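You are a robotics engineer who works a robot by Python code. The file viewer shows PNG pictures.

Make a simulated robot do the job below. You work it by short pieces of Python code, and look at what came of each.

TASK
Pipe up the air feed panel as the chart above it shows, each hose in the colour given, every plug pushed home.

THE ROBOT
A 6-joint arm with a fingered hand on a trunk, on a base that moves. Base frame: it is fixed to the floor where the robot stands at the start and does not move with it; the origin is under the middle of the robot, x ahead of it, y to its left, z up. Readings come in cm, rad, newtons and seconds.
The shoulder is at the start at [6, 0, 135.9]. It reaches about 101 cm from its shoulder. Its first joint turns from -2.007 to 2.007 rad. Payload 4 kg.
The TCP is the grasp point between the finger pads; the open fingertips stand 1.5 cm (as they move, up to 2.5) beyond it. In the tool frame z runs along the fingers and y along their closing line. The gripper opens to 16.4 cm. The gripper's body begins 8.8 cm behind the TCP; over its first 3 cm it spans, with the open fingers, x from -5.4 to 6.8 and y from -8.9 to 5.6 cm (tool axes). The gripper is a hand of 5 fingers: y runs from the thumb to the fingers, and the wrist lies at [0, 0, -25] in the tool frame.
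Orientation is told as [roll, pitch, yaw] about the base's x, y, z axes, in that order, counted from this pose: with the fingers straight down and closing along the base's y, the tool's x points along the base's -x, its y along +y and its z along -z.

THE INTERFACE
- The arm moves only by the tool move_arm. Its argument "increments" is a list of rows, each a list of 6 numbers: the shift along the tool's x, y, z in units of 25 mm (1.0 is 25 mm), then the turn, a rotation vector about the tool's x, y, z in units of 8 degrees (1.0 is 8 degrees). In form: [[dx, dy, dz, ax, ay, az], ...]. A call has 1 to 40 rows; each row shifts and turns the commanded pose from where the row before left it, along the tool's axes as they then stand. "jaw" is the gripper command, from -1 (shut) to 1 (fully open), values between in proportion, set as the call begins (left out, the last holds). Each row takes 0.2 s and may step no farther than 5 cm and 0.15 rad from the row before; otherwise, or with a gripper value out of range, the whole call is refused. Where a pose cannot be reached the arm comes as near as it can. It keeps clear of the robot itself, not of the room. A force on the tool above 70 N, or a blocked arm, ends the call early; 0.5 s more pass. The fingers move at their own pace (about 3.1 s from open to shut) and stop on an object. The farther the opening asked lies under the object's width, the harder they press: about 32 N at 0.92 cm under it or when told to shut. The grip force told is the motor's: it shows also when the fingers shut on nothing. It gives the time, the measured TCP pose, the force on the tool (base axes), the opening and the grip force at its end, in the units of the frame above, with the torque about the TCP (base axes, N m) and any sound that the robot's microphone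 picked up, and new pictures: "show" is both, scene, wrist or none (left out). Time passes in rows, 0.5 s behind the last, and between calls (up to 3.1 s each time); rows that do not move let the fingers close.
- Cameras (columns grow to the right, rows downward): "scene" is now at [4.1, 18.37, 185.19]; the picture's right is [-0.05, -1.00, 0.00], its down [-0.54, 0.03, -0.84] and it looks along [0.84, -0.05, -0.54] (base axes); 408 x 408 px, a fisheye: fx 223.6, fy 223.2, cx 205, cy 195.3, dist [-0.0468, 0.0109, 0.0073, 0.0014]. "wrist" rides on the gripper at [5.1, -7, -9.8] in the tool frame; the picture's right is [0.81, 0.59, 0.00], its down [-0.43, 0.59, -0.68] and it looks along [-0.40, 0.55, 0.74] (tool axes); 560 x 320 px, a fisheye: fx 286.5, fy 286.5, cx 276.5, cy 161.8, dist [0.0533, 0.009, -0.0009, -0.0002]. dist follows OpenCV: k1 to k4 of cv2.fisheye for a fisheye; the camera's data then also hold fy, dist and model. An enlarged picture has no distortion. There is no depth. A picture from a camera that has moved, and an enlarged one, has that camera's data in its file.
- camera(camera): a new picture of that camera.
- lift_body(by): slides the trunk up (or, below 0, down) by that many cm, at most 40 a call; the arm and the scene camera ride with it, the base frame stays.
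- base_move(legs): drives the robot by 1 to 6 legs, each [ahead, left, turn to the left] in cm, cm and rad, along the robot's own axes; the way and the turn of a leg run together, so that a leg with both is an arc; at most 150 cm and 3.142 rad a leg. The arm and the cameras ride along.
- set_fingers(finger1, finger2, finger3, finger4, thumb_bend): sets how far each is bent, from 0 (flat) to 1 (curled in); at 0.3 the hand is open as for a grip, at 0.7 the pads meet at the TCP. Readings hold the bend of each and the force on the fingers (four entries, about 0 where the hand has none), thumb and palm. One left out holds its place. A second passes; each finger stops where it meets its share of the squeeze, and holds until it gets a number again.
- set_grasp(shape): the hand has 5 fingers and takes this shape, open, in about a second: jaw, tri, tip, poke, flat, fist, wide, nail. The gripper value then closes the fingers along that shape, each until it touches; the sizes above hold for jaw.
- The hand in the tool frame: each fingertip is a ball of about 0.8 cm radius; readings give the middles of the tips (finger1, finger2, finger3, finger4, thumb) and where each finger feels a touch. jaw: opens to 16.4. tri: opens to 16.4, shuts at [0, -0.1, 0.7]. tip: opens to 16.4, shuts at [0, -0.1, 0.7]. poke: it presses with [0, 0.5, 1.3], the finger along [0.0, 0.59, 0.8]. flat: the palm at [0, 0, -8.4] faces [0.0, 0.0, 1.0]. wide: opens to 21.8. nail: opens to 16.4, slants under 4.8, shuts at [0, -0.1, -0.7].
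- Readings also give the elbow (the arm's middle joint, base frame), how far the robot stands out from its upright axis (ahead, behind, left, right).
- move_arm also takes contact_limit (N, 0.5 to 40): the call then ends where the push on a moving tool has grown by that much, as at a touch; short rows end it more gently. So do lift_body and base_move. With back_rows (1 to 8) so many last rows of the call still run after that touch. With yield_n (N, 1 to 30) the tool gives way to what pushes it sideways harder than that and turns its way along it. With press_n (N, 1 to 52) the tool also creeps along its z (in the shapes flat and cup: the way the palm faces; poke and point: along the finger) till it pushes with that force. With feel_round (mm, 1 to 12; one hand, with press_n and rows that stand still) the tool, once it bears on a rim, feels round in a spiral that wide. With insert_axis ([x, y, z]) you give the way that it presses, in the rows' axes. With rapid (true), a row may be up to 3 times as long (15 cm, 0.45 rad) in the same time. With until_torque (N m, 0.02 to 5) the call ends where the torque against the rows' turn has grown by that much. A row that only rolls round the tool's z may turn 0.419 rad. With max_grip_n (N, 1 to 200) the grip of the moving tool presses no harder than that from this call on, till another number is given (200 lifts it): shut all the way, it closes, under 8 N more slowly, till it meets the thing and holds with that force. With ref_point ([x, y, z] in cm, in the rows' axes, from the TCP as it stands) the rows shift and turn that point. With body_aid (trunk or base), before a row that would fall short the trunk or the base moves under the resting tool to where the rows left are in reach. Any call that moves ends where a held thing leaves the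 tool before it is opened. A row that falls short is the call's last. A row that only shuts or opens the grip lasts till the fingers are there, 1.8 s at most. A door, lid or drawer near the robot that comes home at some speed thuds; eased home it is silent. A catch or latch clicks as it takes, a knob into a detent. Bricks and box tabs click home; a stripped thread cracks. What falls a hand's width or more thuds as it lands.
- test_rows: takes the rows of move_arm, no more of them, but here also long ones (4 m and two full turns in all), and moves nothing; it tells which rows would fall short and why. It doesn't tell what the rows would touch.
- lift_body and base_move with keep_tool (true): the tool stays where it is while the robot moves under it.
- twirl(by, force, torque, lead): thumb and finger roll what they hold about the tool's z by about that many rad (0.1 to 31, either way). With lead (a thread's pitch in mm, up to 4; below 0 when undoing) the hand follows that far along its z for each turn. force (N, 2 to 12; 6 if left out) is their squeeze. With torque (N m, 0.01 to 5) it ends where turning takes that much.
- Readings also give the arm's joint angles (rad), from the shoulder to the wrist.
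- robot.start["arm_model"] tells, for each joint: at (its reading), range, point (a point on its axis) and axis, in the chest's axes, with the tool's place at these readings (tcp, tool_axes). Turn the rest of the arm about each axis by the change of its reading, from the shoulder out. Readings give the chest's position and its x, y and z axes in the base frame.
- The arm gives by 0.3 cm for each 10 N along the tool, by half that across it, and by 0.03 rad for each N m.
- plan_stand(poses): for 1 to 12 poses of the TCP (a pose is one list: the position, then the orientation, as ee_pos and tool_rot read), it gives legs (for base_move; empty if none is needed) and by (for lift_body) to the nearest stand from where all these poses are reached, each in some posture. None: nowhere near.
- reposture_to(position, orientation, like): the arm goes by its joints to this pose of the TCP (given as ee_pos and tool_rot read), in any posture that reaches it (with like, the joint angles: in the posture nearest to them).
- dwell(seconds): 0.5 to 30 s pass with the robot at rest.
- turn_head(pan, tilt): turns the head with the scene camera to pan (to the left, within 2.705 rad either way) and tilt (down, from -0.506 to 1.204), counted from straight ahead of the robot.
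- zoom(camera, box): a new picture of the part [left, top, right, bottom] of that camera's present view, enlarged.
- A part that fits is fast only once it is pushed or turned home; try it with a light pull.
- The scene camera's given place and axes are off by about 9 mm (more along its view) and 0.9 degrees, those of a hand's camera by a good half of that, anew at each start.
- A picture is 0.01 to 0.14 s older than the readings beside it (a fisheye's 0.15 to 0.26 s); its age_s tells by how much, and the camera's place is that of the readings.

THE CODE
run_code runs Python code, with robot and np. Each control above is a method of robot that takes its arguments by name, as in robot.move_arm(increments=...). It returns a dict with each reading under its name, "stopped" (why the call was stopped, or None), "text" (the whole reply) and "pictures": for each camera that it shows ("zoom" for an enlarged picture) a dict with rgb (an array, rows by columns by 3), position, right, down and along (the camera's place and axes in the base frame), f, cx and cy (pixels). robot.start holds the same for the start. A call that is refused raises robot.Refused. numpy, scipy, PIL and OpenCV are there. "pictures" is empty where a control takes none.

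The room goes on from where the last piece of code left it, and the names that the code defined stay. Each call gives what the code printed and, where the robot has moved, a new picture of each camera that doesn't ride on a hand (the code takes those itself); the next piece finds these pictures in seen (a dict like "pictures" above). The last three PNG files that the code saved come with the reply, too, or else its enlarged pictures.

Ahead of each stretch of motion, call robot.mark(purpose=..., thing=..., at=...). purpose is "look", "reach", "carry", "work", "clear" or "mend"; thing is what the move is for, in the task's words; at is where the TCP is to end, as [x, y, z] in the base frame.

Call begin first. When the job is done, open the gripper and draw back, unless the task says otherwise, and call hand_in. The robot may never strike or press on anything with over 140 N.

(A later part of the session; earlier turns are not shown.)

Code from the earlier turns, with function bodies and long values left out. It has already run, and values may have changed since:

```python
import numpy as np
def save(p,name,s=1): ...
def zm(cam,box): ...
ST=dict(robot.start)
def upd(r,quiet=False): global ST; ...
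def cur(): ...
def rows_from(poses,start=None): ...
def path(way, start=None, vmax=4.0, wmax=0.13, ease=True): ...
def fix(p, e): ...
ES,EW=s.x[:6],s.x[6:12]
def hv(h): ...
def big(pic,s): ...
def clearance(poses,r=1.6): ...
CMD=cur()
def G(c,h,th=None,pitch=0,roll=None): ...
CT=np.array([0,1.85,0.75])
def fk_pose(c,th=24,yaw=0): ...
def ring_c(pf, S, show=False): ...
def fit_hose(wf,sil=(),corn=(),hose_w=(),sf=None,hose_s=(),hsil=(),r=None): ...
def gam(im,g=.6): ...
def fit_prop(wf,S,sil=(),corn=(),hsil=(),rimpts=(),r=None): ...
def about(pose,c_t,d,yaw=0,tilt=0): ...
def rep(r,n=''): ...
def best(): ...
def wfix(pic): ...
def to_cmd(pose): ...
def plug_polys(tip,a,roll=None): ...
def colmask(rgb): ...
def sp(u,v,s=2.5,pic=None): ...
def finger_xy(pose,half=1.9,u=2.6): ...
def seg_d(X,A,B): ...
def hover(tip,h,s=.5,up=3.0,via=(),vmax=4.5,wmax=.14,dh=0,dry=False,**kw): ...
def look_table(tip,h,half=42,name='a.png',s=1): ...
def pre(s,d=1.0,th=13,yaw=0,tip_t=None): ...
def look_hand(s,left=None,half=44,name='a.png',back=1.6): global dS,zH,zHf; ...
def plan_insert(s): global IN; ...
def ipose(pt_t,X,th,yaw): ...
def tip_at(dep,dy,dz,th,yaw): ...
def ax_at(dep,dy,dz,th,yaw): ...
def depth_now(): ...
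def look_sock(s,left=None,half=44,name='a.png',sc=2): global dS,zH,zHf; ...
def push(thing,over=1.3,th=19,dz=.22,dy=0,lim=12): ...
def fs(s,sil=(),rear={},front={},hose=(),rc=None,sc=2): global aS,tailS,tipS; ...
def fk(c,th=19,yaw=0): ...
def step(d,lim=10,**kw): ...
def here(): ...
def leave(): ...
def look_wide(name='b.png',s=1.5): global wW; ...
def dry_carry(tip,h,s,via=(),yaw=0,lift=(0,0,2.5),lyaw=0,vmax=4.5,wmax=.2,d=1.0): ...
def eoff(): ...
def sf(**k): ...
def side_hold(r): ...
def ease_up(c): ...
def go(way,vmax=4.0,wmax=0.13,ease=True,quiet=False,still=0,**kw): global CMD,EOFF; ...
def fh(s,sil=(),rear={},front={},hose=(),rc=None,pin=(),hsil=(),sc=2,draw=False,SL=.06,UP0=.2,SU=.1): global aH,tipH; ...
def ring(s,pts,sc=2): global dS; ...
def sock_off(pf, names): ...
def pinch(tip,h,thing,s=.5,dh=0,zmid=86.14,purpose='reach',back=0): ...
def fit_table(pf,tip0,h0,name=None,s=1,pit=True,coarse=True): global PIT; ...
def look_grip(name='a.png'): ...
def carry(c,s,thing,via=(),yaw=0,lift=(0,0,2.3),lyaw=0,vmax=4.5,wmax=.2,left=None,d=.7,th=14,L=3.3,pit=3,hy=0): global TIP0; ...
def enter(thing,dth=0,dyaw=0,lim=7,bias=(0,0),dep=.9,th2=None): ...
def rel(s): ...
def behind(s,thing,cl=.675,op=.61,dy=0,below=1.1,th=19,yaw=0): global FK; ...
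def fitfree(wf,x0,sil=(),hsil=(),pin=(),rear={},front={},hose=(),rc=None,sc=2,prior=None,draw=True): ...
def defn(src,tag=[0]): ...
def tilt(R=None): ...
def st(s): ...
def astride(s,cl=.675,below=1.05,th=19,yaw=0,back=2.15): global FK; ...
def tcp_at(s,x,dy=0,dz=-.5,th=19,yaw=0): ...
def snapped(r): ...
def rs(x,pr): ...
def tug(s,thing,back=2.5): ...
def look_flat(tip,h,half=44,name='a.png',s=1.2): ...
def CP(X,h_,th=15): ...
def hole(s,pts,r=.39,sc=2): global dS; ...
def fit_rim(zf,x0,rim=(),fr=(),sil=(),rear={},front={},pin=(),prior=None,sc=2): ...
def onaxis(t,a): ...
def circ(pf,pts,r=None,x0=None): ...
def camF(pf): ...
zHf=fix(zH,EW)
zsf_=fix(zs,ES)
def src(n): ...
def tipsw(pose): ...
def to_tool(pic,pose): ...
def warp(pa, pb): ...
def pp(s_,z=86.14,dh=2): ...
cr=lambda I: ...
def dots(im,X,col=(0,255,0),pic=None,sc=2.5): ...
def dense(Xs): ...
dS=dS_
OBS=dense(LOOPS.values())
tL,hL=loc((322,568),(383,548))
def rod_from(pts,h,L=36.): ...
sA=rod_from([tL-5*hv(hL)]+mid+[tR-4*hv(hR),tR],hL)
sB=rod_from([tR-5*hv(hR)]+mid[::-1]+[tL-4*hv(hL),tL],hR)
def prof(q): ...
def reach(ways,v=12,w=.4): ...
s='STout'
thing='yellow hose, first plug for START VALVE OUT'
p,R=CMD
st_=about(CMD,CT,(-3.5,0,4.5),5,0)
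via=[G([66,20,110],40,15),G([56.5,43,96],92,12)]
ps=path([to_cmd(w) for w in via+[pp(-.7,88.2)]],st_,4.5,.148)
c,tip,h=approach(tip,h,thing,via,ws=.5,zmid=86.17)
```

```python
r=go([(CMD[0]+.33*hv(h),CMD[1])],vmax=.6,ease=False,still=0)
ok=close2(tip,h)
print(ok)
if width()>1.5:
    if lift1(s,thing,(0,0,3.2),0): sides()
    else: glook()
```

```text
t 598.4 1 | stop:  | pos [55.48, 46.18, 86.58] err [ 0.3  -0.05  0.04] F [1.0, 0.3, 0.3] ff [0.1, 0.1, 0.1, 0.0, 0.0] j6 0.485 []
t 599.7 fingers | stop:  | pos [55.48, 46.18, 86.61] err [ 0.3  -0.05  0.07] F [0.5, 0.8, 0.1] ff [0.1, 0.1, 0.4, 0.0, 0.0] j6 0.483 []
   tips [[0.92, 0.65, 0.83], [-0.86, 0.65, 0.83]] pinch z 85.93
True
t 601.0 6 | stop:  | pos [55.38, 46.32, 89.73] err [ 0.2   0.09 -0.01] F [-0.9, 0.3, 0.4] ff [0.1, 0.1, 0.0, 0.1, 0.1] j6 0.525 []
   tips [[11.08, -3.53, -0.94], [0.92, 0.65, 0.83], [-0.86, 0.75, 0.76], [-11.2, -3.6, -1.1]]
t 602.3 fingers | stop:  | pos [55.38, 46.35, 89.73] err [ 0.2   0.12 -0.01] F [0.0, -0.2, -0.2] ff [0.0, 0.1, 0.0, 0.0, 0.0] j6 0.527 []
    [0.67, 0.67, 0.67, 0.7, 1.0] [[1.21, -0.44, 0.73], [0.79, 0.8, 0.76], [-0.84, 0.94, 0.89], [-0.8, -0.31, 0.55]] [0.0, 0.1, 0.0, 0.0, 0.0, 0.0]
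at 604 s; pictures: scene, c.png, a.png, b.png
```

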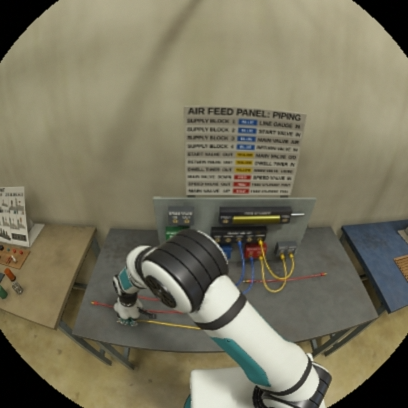

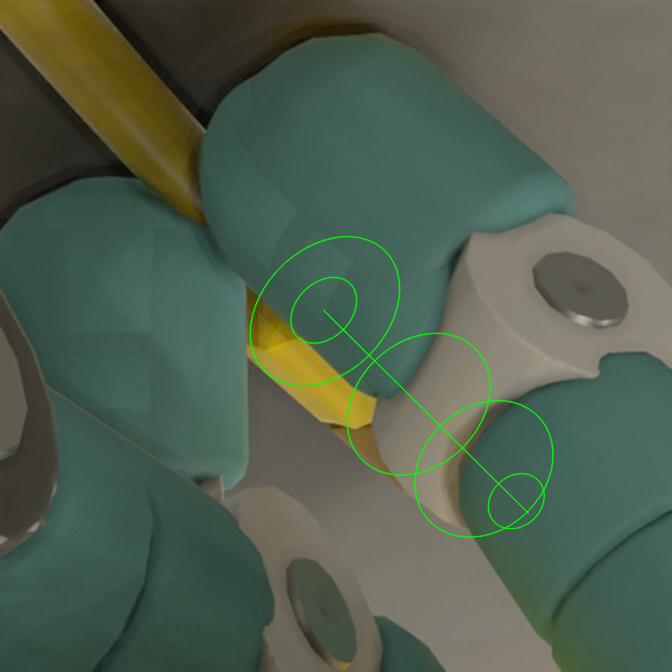

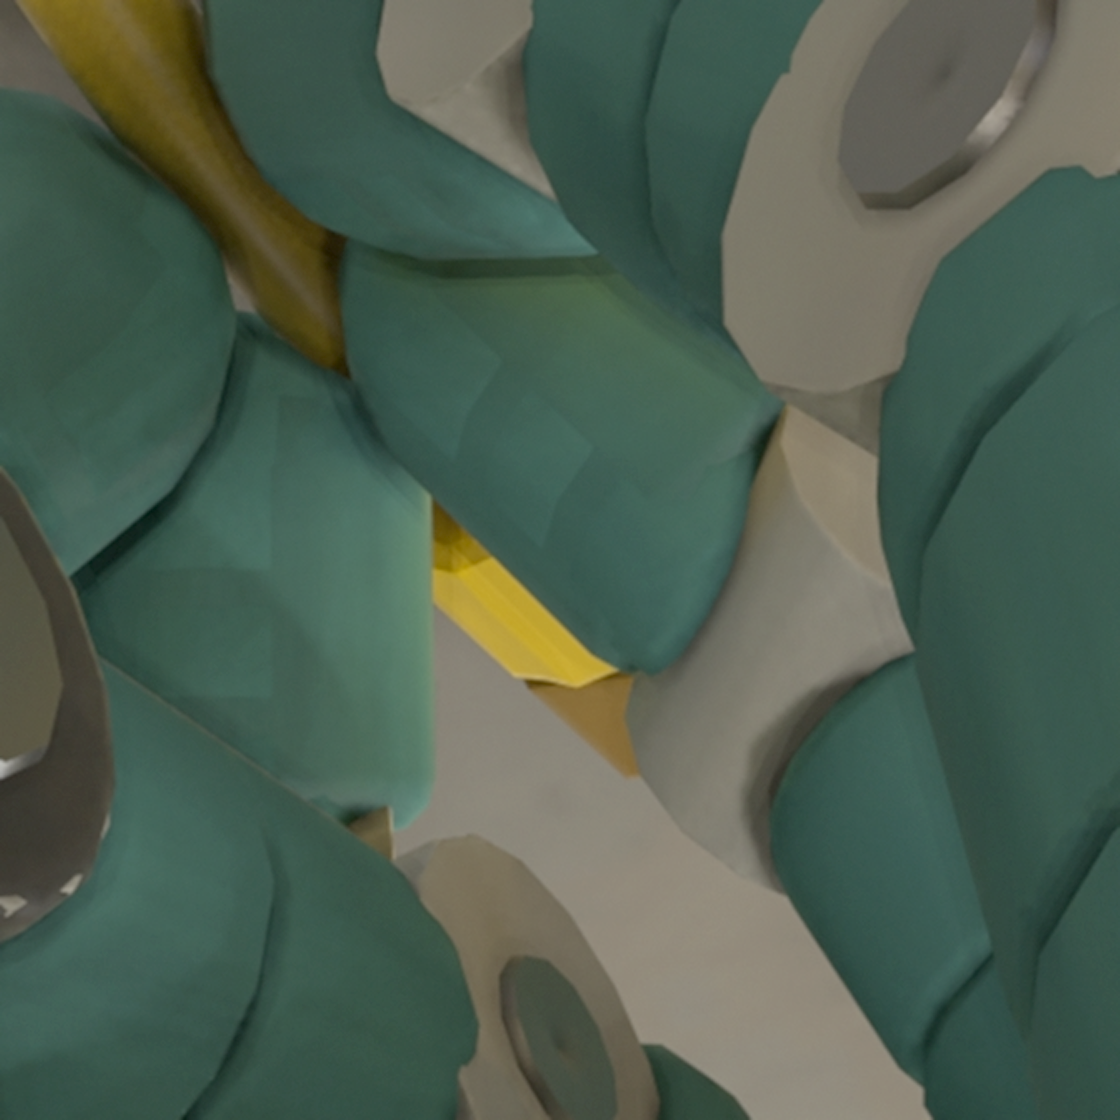

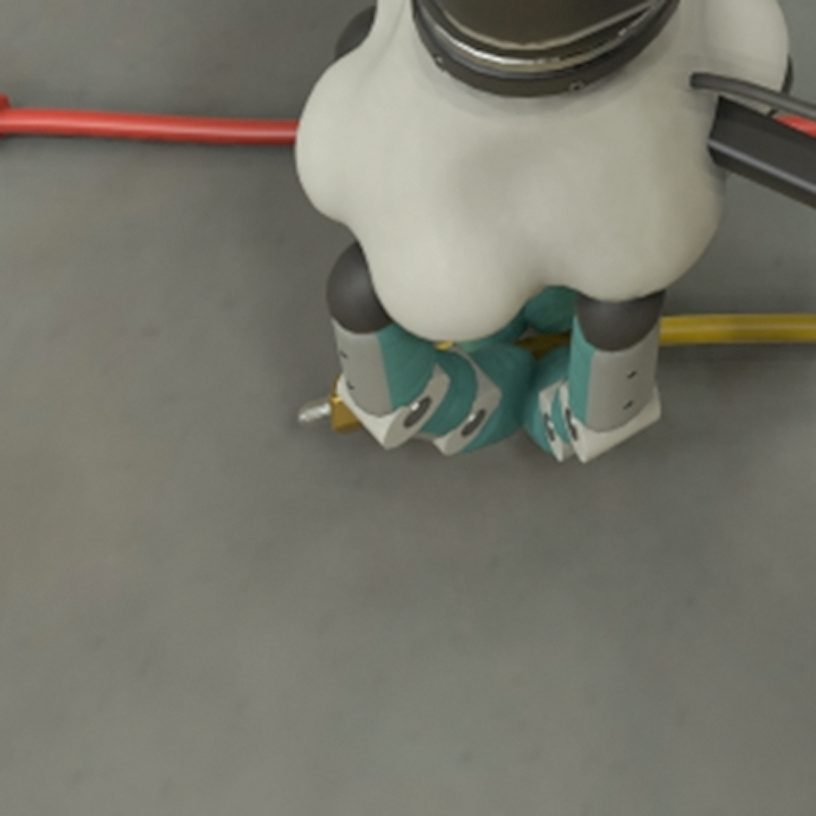

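```python
v_sc=dict(pic=zsf_,sg=.04,shift=1,pin=[(298,417),(315,402),(318,421),(328,398)],hsil=[(332,398),(331,420),(336,432),(352,429)],hose=[(540,347),(565,340),(680,331),(750,328),(810,329)])
v_now=dict(sil=[(436,604),(475,640),(513,675)],rim=[(436,572),(462,571),(487,558)],fr=[(528,679),(578,687),(612,674)],hsil=[(535,694),(580,734),(620,771)],front={1:(628,777)},rear={1:(526,684)},hose=[(120,35),(180,130),(245,220),(300,300)])
t_,a_=wfit(v_now,[v_sc],yaw=(-2,4),rp=(-17,6),UP=(.25,.15),draw=True);OLD=(zHf,zsf_,cur());setgrip(t_,a_)
via=[to_cmd(w) for w in [G([55.5,46,96],90,13),G([59.5,35,105.5],48,15),G([70,25.5,107.5],8,17)]]
hcarry(s,thing,via,th=18,yaw=2,d=1,dry=True,vmax=3,wmax=.12)
pe=pre(s,.9,18,2);print(hclear(path2(via+[pe],CMD),(1.1,1.1)))
```

```text
tip [53.83 52.18 88.36] head 103.0 (in hand -5.7) pitch -7.3 L 5.05 lat -0.28 up 0.13 rms 1.06 sd [0.06 0.13 0.11 0.69 0.9 ] k [ 0.039 -0.067  0.008  0.001  0.034 -0.003 -0.   ] shift [-0.09  0.09  0.    0.  ]
   tip in tool [-0.24  5.61  2.59] rel pitch -19.3 
21 rows th 18.0 yaw 2.0 {'table': (4.15, 'f1', 0), 'panel': (7.5, 'f3', 20), 'blocks': (4.1, 'f3', 20), 'barrel': (15.36, 'body', 20)}
every row is in reach
{('S2', 'STin'): (1.7, 'f1', 17)}
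at 604 s; pictures: scene, b.png, c.png
```

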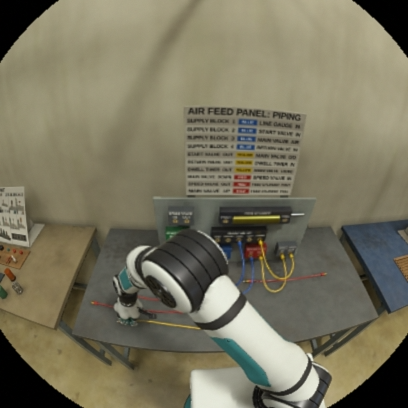

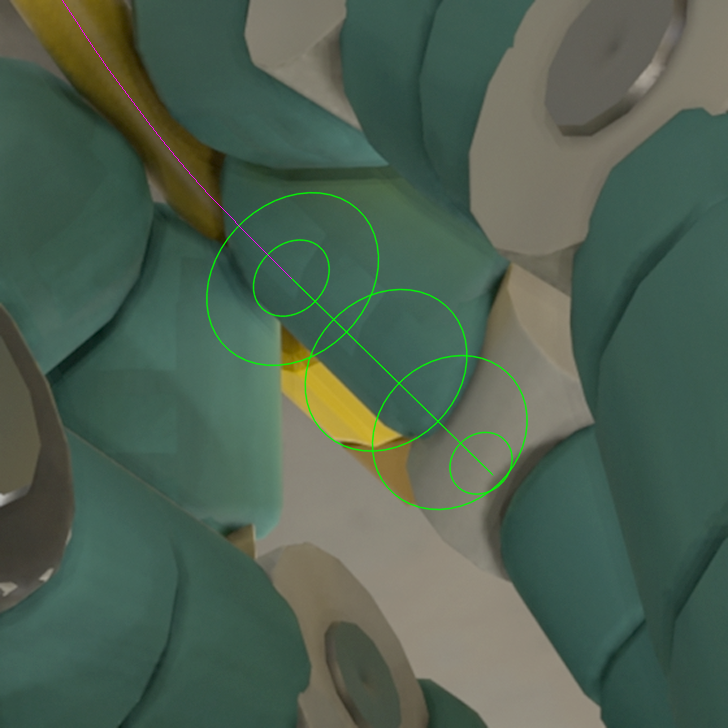

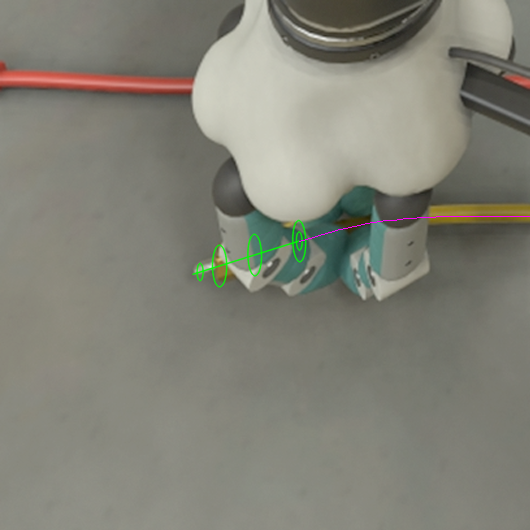

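```python
r=hcarry(s,thing,via,th=19,yaw=2,d=1.,vmax=3,wmax=.12);sview(s);socks(s,['STin','STout','S1','S2'])
crop(zHf,(360,480,800,1000),k=4,g=.55,name='c.png')
```

```text
21 rows th 19.0 yaw 2.0 {'table': (4.15, 'f1', 0), 'panel': (7.59, 'f3', 20), 'blocks': (4.19, 'f3', 20), 'barrel': (15.45, 'body', 20)}
t 609.1 23 | stop:  | pos [79.41, 25.19, 104.75] err [ 0.03  0.07 -0.03] F [-0.5, -0.2, 0.0] ff [0.0, 0.1, 0.1, 0.1, 0.0] j6 0.6 []
   tips [[0.79, 0.8, 0.76], [-0.93, 0.98, 0.89]] touch [0, 0] bend [0.67, 0.67] rel [-6.11  0.11  0.01] tcp -7.23 th 19.2
   ring off [ 0.003 -0.151] pts 11 / 11
socket at [[415. 357.]]
   ring off [ 0.007 -0.171] pts 20 / 20
   ring off [ 0.002 -0.154] pts 11 / 11
   ring off [ 0.026 -0.106] pts 33 / 46
   ring off [ 0.047 -0.092] pts 65 / 72
   dS [ 0.03  0.01 -0.13]
at 609 s; pictures: scene, a.png, b.png, c.png
```

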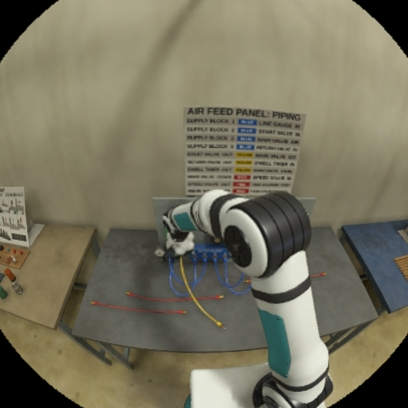

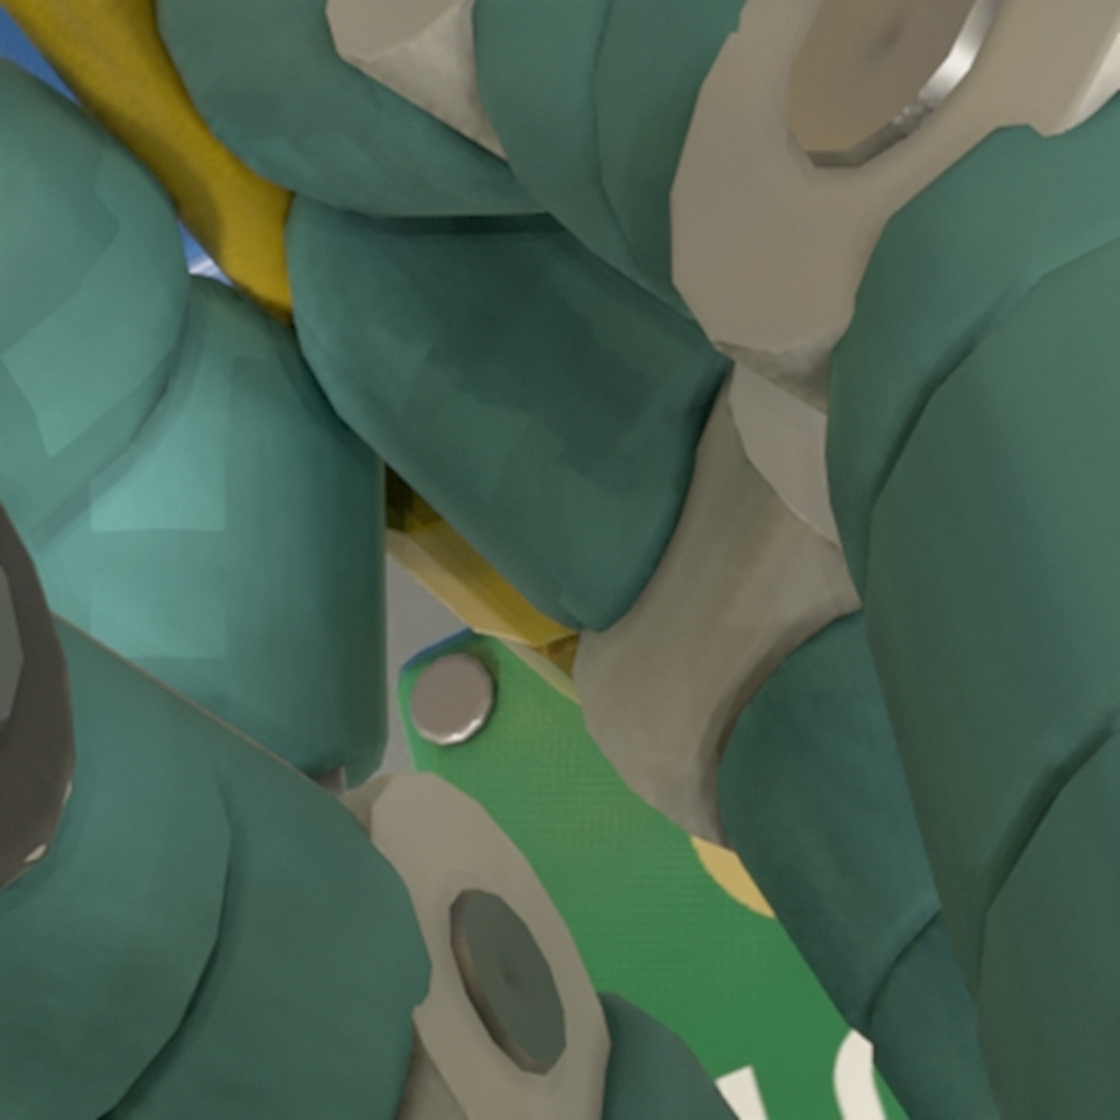

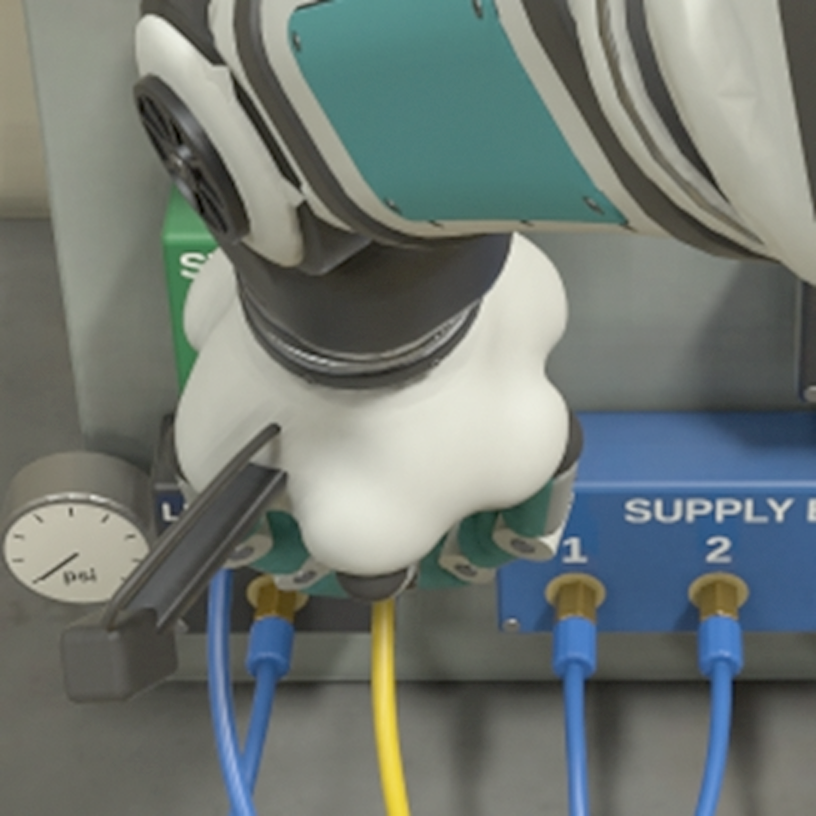

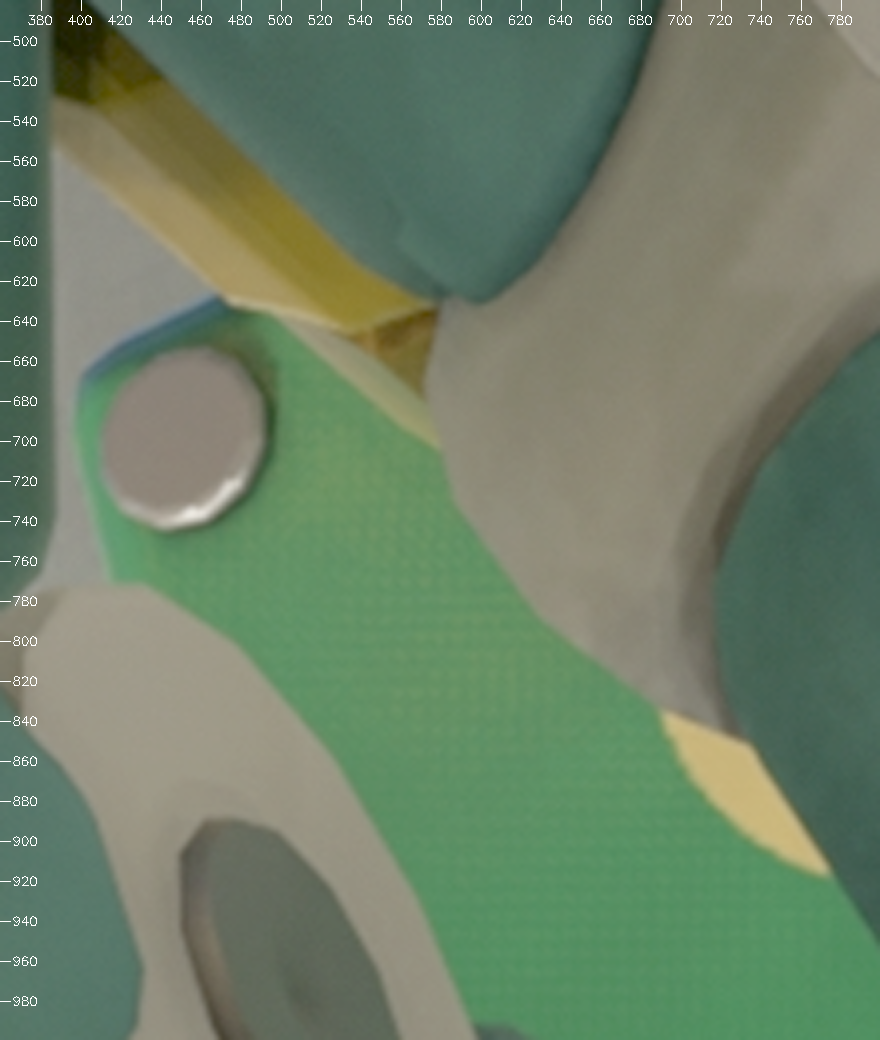

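```python
d0=dS.copy();screw(s,[(455,653),(480,662),(493,690),(483,722),(450,745),(422,735),(411,705),(422,672)])
v_now=dict(sil=[(388,556),(430,592),(472,629)],rim=[(388,528),(410,534),(440,521)],fr=[(485,634),(538,646),(572,634)],hsil=[(503,643),(540,673),(577,702)],hose=[(75,10),(130,95),(190,175),(250,255)])
v_s=dict(pic=zsf_,sg=.06,shift=1,hose=[(383,610),(383,680),(388,750),(398,812)])
dS=d0
for lat in((-.25,.07),(-.1,.1)):
    t_,a_=wfit(v_now,[v_s],yaw=(-4,4),rp=(-18.8,1.3),UP=(.17,.08),s=s,LAT=lat)
print(tipnow(s))
```

```text
dS [ 0.   -0.01 -0.17]
tip [ 85.13  25.05 104.1 ] head -2.0 (in hand -3.8) pitch -0.1 L 4.61 lat -0.20 up 0.16 rms 0.55 sd [0.12 0.08 0.1  1.09 0.92] k [ 0.04  -0.007  0.012  0.001  0.128  0.002 -0.   ] shift [-0.01  0.    0.    0.  ]
   tip in tool [-0.18  5.19  2.49] rel pitch -19.3 [-1.53  0.12  0.04]
tip [ 85.18  25.06 104.07] head -1.4 (in hand -3.2) pitch -0.0 L 4.66 lat -0.16 up 0.20 rms 0.53 sd [0.12 0.09 0.1  0.97 0.98] k [ 0.041 -0.029  0.019  0.001  0.155  0.    -0.   ] shift [-0.01  0.    0.    0.  ]
   tip in tool [-0.17  5.23  2.54] rel pitch -19.2 [-1.48  0.13  0.01]
[-1.102  0.065  0.078]
at 609 s; pictures: none, as the robot has not moved
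```

```python
defn('''
def cmp2(box=(0,440,100,400),k=2.4):
    A0=warp(to_tool(OLD[0],OLD[2]),to_tool(zHf,cur()));cr=lambda I:cv2.resize(I[box[0]:box[1],box[2]:box[3]],None,fx=k,fy=k,interpolation=cv2.INTER_CUBIC)
    save(np.hstack([gam(cr(A0),.7),gam(cr(zHf['rgb']),.6)]),'a.png')
''')
cmp2()
a1=to_tool(OLD[0],OLD[2]);a2_=to_tool(zHf,cur());print(a1['position'],a2_['position'],a1['f'],a2_['f'])
```

```text
[  5.467  -6.722 -10.951] [  5.194  -6.985 -10.784] 1703.0 1698.4
at 609 s; pictures: a.png
```

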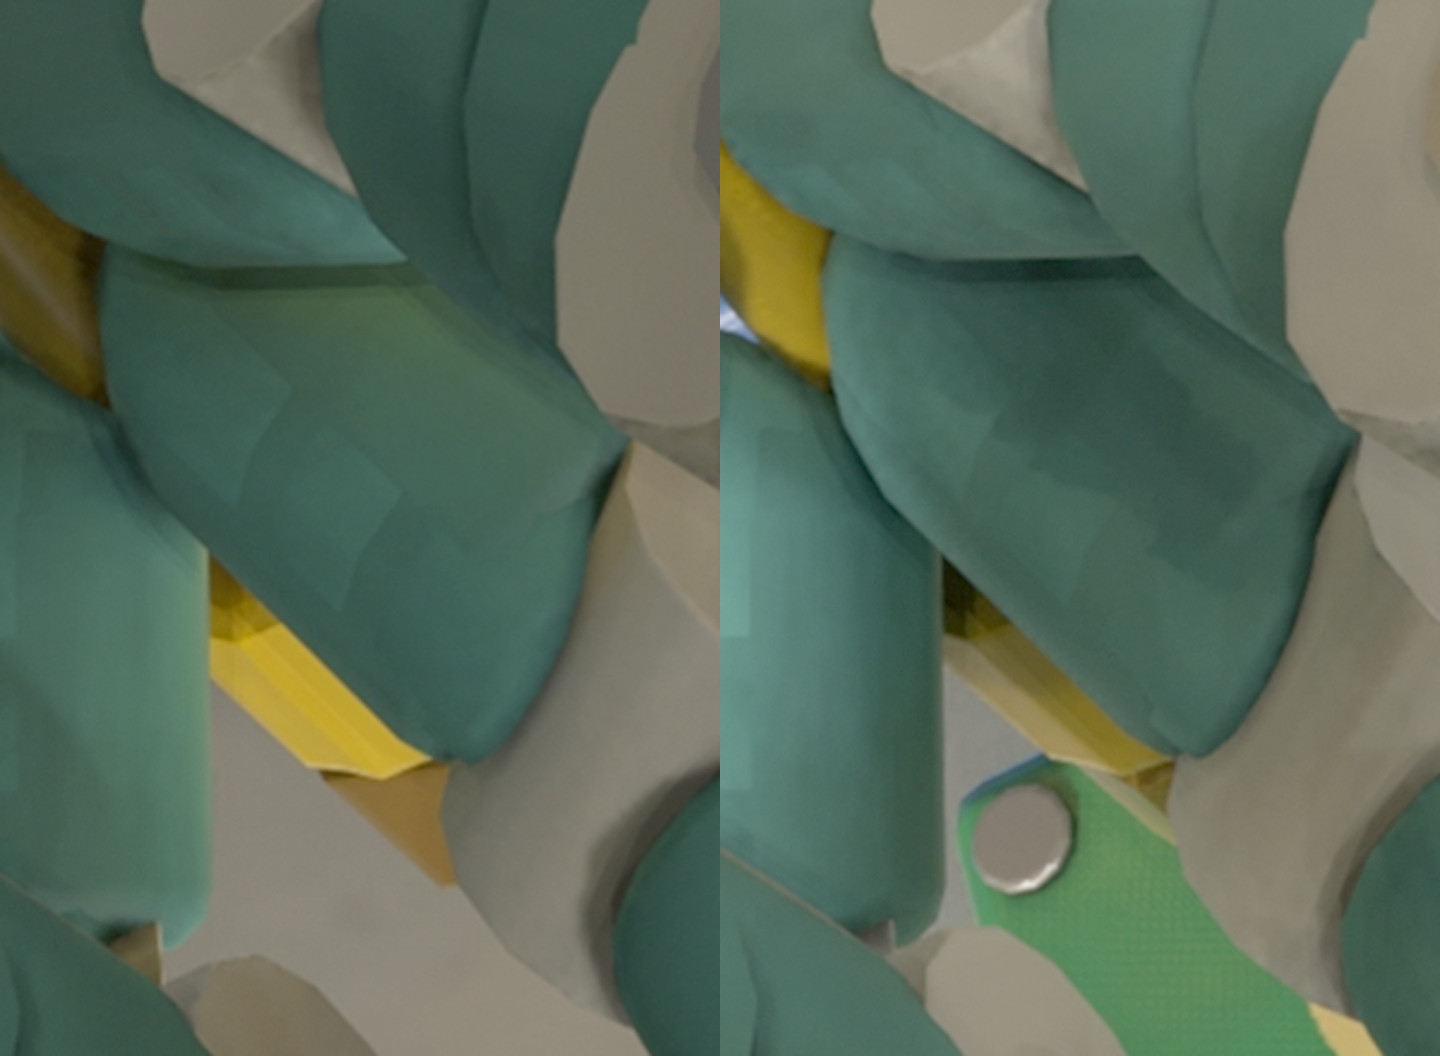

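```python
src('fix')
Cs=[];Rs=[]
for zh_,zs_,pose_,st__ in PICS:
    q=to_tool(zh_,pose_);Cs.append(q['position'])
Cs=np.array(Cs);print(np.round(Cs,2));print(Cs.mean(0),Cs.std(0))
for i in range(3):
    w=robot.camera(camera='wrist')['pictures']['wrist'];q=to_tool(w,cur());print(q['position'],q['along'],q['right'])
print(EW)
```

```text
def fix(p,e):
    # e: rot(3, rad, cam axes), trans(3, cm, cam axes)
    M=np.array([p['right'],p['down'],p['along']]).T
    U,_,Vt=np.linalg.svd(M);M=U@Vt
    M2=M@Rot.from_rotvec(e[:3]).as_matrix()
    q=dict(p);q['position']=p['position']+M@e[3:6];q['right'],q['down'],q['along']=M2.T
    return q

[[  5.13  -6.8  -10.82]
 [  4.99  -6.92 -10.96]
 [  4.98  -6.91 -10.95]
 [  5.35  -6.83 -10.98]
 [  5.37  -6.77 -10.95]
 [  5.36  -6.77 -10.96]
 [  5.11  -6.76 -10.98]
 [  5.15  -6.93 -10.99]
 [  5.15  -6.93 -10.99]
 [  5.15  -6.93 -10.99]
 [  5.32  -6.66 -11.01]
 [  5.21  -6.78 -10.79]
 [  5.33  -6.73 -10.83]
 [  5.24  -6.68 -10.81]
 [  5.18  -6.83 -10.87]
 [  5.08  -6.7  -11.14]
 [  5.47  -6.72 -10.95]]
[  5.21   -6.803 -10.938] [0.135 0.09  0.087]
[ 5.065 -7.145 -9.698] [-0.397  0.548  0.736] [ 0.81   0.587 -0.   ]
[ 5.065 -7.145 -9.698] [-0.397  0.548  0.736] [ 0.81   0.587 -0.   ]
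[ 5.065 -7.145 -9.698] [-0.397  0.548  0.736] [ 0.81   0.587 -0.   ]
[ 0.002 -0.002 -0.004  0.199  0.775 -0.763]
at 609 s; pictures: none, as the robot has not moved
```

```python
CM=np.vstack([Cs,[a2_['position']]]).mean(0);fix0=fix;upd0=upd
defn('''
def fix(p,e):
    q=fix0(p,e)
    if e is EW: q['position']=cur()[0]+cur()[1]@CM
    return q
def fuse():
    if 'raw_pos' in ST: return
    w=fix0(robot.camera(camera='wrist')['pictures']['wrist'],EW);ST['raw_pos']=ST['ee_pos']
    ST['ee_pos']=[round(float(x),3) for x in .5*np.array(ST['ee_pos'])+.5*(w['position']-cur()[1]@CM)]
def upd(r,quiet=False):
    r=upd0(dict(r),quiet);fuse();return r
''')
# redo the fit made at the table with the rigid camera
ST_now=ST;zH_now,zs_now=zHf,zsf_
ST=dict(PICS[-1][3]);c_=OLD[0]['position']-cur()[1]@CM;ST['ee_pos']=list(.5*np.array(ST['ee_pos'])+.5*c_)
zHf=dict(OLD[0],position=cur()[0]+cur()[1]@CM)
v_old=dict(sil=[(436,604),(475,640),(513,675)],rim=[(436,572),(462,571),(487,558)],fr=[(528,679),(578,687),(612,674)],hsil=[(535,694),(580,734),(620,771)],front={1:(628,777)},rear={1:(526,684)},hose=[(120,35),(180,130),(245,220),(300,300)])
wfit(v_old,[v_sc],yaw=(-2,4),rp=(-17,6),UP=(.25,.15))
ST=ST_now;fuse();zHf=dict(zH_now,position=cur()[0]+cur()[1]@CM);print(cur()[0]-CMD[0])
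socks(s,['STin','STout','S1','S2'])
t_,a_=wfit(v_now,[v_s],yaw=(-4,4),rp=(-18.8,1.3),UP=(.22,.1),s=s,LAT=(-.05,.08))
```

```text
tip [53.97 52.2  88.32] head 103.0 (in hand -5.7) pitch -7.3 L 5.03 lat -0.01 up 0.18 rms 0.91 sd [0.06 0.1  0.09 0.71 0.88] k [ 0.039 -0.061  0.007  0.001  0.037 -0.002 -0.   ] shift [-0.05 -0.08  0.    0.  ]
   tip in tool [-0.51  5.54  2.63] rel pitch -19.3 
[-0.03   0.063 -0.123]
   ring off [ 0.013 -0.047] pts 19 / 19
   ring off [ 0.033 -0.027] pts 10 / 10
   ring off [0.068 0.05 ] pts 31 / 48
   ring off [0.1   0.062] pts 61 / 68
   dS [ 0.09  0.02 -0.05]
tip [ 85.58  24.9  103.98] head -2.0 (in hand -3.8) pitch 0.3 L 5.12 lat -0.08 up 0.24 rms 0.51 sd [0.14 0.09 0.1  0.91 0.85] k [ 0.04  -0.031  0.02   0.001  0.13   0.003  0.   ] shift [0.01 0.01 0.   0.  ]
   tip in tool [-0.33  5.66  2.68] rel pitch -18.9 [-1.15 -0.04 -0.17]
at 609 s; pictures: 1964_zoom.png, 1966_zoom.png, 1968_zoom.png
```

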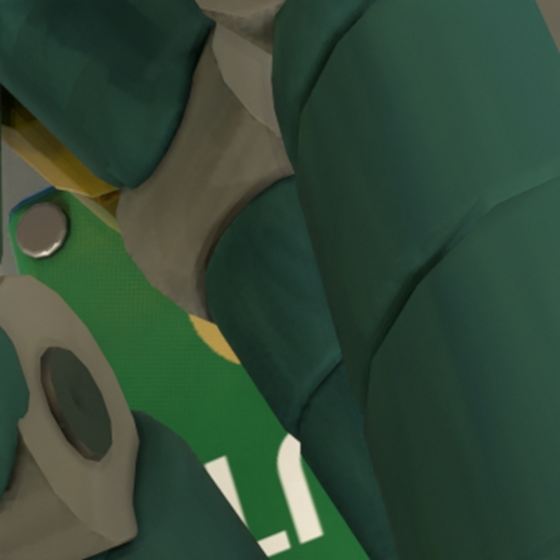

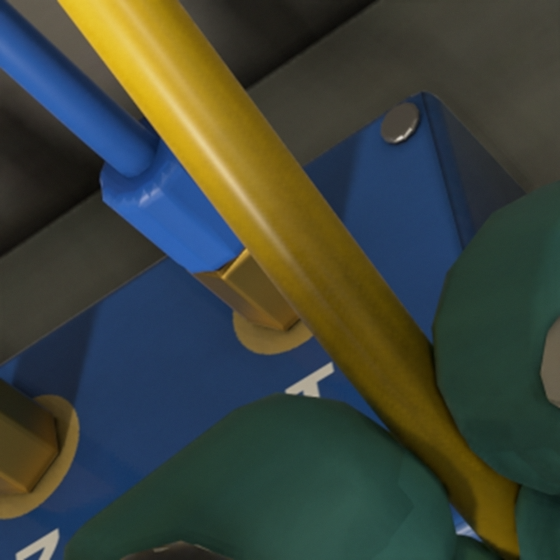

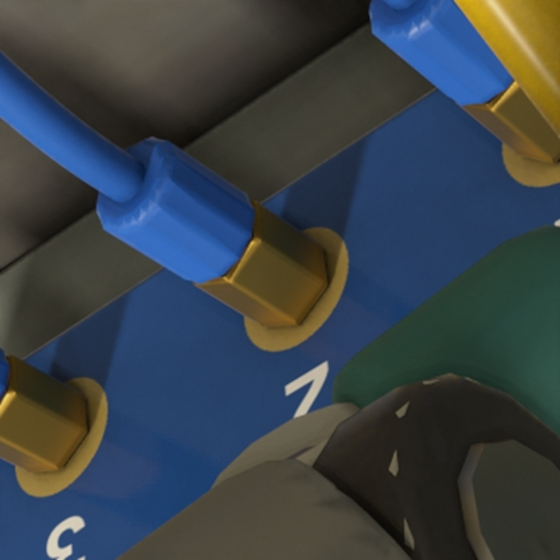

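```python
setgrip(t_,a_);dS=np.array([.04,.03,0.]);aim2(s,thing,['STin','STout'],d=.42,yaw=1);crop(zHf,(360,480,800,1000),k=3,g=.55,name='a.png')
```

```text
t 610.0 4 | stop:  | pos [80.108, 25.132, 105.071] err [0.05 0.06 0.08] F [0.7, -0.3, -0.3] ff [0.1, 0.1, 0.0, 0.1, 0.1] j6 0.614 []
   ring off [0.128 0.182] pts 18 / 18
   no ring
   dS [0.07 0.1  0.12]
   tip [-0.37 -0.08  0.06]
   no ring
at 610 s; pictures: scene, a.png
```

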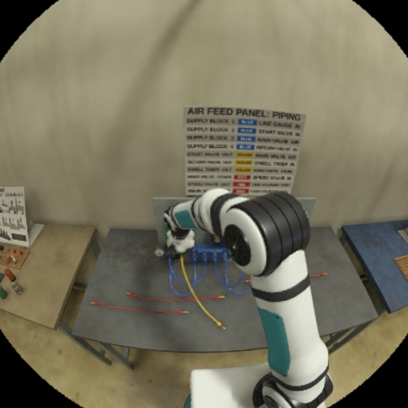

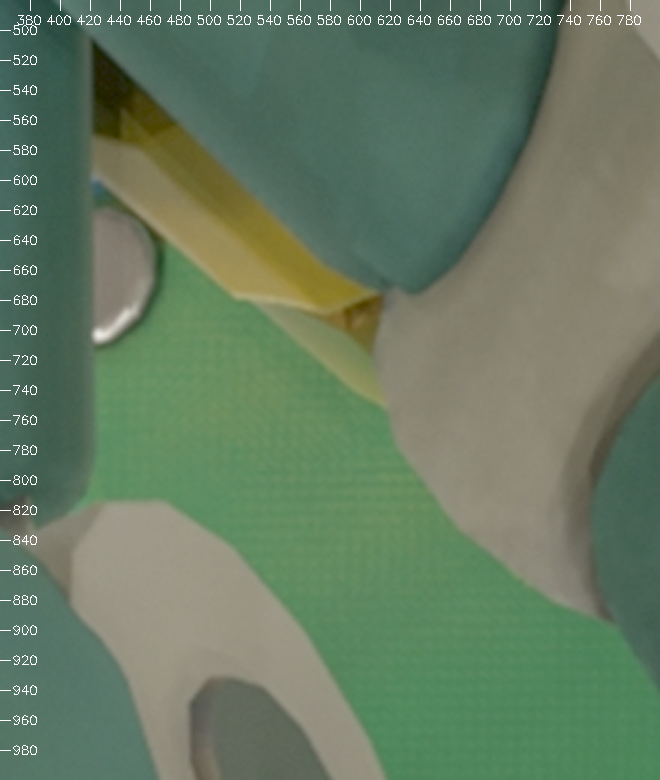

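```python
d1=dS.copy();screw(s,[(428,619),(452,628),(465,655),(457,686),(430,709)]);print(tipnow(s))
dS=d1;d=feed(s,thing,gain=.6,dep=.72);dS_=dS.copy();socks(s,['STin','STout']);print(rel(s));crop(zHf,(360,440,760,900),k=4,g=.55,name='b.png')
```

```text
dS [0.   0.14 0.18]
[-0.299 -0.118  0.003]
t 611.6 5 | stop: stopped in row 5: the force on the tool changed by as much as was aske | pos [81.008, 25.093, 105.076] err [0. 0. 0.] F [-3.3, 0.3, -0.5] ff [0.0, 0.0, 0.0, 0.0, 0.0] j6 0.627 []
   tips [[0.89, 0.71, 0.75], [-0.85, 0.81, 0.84]] touch [0, 0] bend [0.68, 0.67] rel [-4.72  0.12  0.25] tcp -5.63 th 19.0
   ring off [0.081 0.1  ] pts 12 / 13
   tip by fingers [ 0.4  -0.04  0.05]
   ring off [0.042 0.106] pts 21 / 21
   ring off [0.082 0.099] pts 12 / 13
   dS [0.06 0.05 0.06]
[-4.71  0.17  0.31]
at 612 s; pictures: scene, a.png, b.png
```

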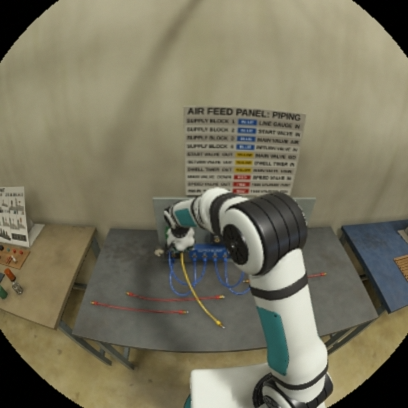

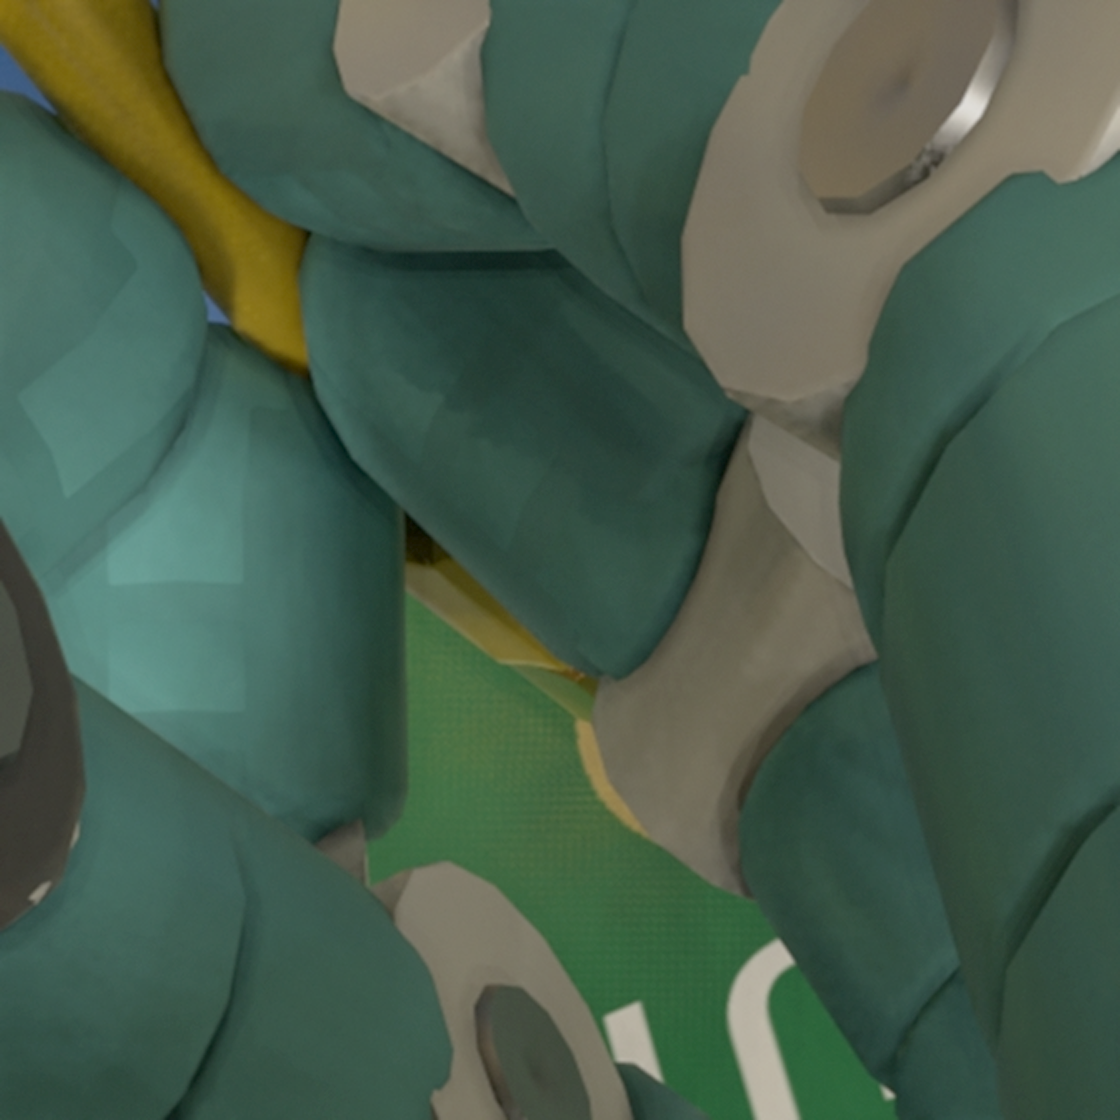

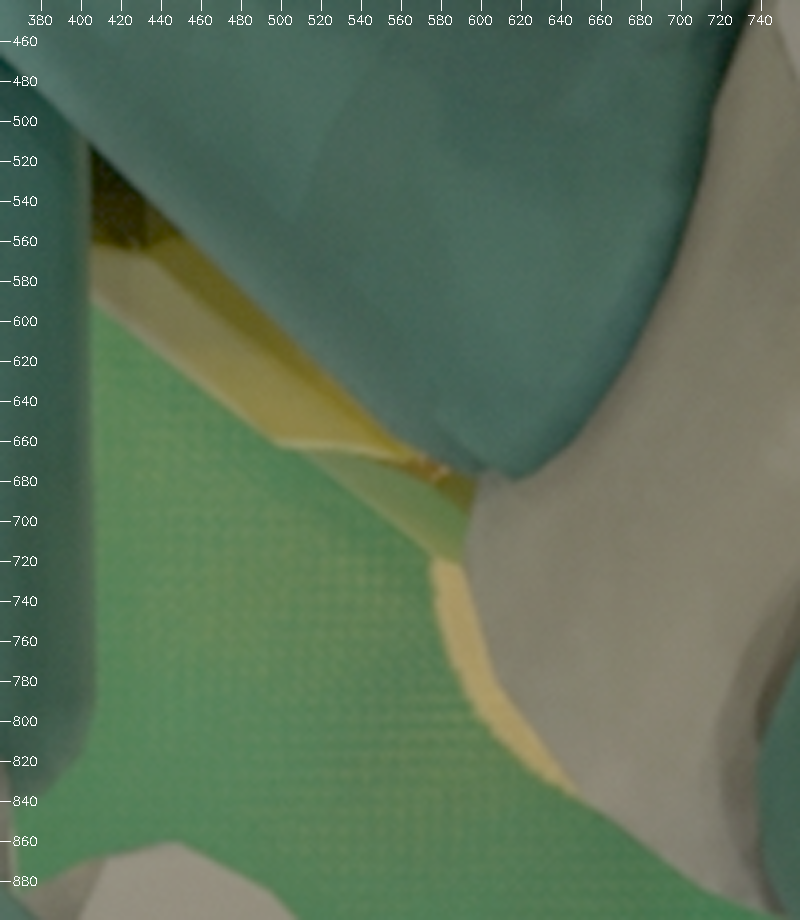

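```python
v_now=dict(sil=[(408,591),(450,624),(495,660)],rim=[(408,562),(430,565),(450,558)],fr=[(510,664),(555,669)],hsil=[(520,672),(548,695),(572,717)],hose=[(80,20),(140,115),(200,205),(262,295)])
for dep in(None,0.):
    t2,a2=wfit(v_now,[],yaw=(-3,3),rp=(-19.5,2.),UP=(.22,.08),s=s,LAT=(-.05,.07),dep=dep)
```

```text
tip [ 87.04  24.95 104.21] head -1.0 (in hand -3.7) pitch -1.9 L 5.06 lat -0.03 up 0.22 rms 0.42 sd [0.12 0.11 0.12 1.18 1.33] k [ 0.037 -0.1   -0.002 -0.     0.016  0.001  0.   ] shift [0. 0. 0. 0.]
   tip in tool [-0.27  5.41  2.78] rel pitch -20.9 [ 0.34 -0.01 -0.06]
tip [ 86.88  25.03 104.3 ] head -0.5 (in hand -3.2) pitch -1.8 L 4.91 lat -0.07 up 0.13 rms 0.59 sd [0.14 0.09 0.13 1.01 1.26] k [ 0.041 -0.103 -0.002 -0.     0.02   0.001  0.   ] shift [0. 0. 0. 0.]
   tip in tool [-0.19  5.3   2.64] rel pitch -20.8 [0.19 0.07 0.04]
at 612 s; pictures: none, as the robot has not moved
```

```python
ok=hhome(s,thing,y=.1,z=.25,fw=1.75)
if ok:
    Fx=hout(s,thing,to=-5.55,side=.6);print(Fx)
    zs=zm('scene',[185,285,255,355]);zsf=fix(zs,ES);save(gam(big(zs,2.5),.8),'b.png')
else: hlook(s)
```

```text
{'table': (18.25, 'f4', 0), 'panel': (4.84, 'f3', 0), 'blocks': (1.44, 'f3', 0), 'barrel': (14.09, 'body', 0)}
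t 613.3 6 | stop:  | pos [82.186, 24.887, 104.909] err [-0.57 -0.09 -0.11] F [-13.8, -0.9, -0.3] ff [0.0, 0.0, 6.8, 0.0, 0.0] j6 0.653 ['heard: snap']
   tips [[1.0, 0.38, 0.73], [-0.63, 0.33, 0.7]] touch [None, [-0.36, 0.82, 1.0]] bend [0.69, 0.7] rel [-3.94  0.12  0.08] tcp -4.45 th 18.6
   snapped True
t 614.4 3 | stop:  | pos [81.234, 25.077, 105.033] err [0.15 0.06 0.02] F [2.7, 0.0, 1.4] ff [0.0, 0.0, 0.1, 0.0, 0.0] j6 0.625 []
   tips [[0.95, 0.83, 0.98], [-0.5, 0.99, 0.82]] touch [0, 0] bend [0.66, 0.67] rel [-4.31  0.37  0.22] tcp -5.40 th 19.2
t 615.7 fingers | stop:  | pos [81.162, 25.033, 105.043] err [0.08 0.01 0.03] F [0.4, 0.3, 0.2] ff [0.0, 0.0, 0.0, 0.0, 0.0] j6 0.625 []
   ring off [-0.001  0.117] pts 33 / 36
2.7
at 616 s; pictures: scene, a.png, b.png
```

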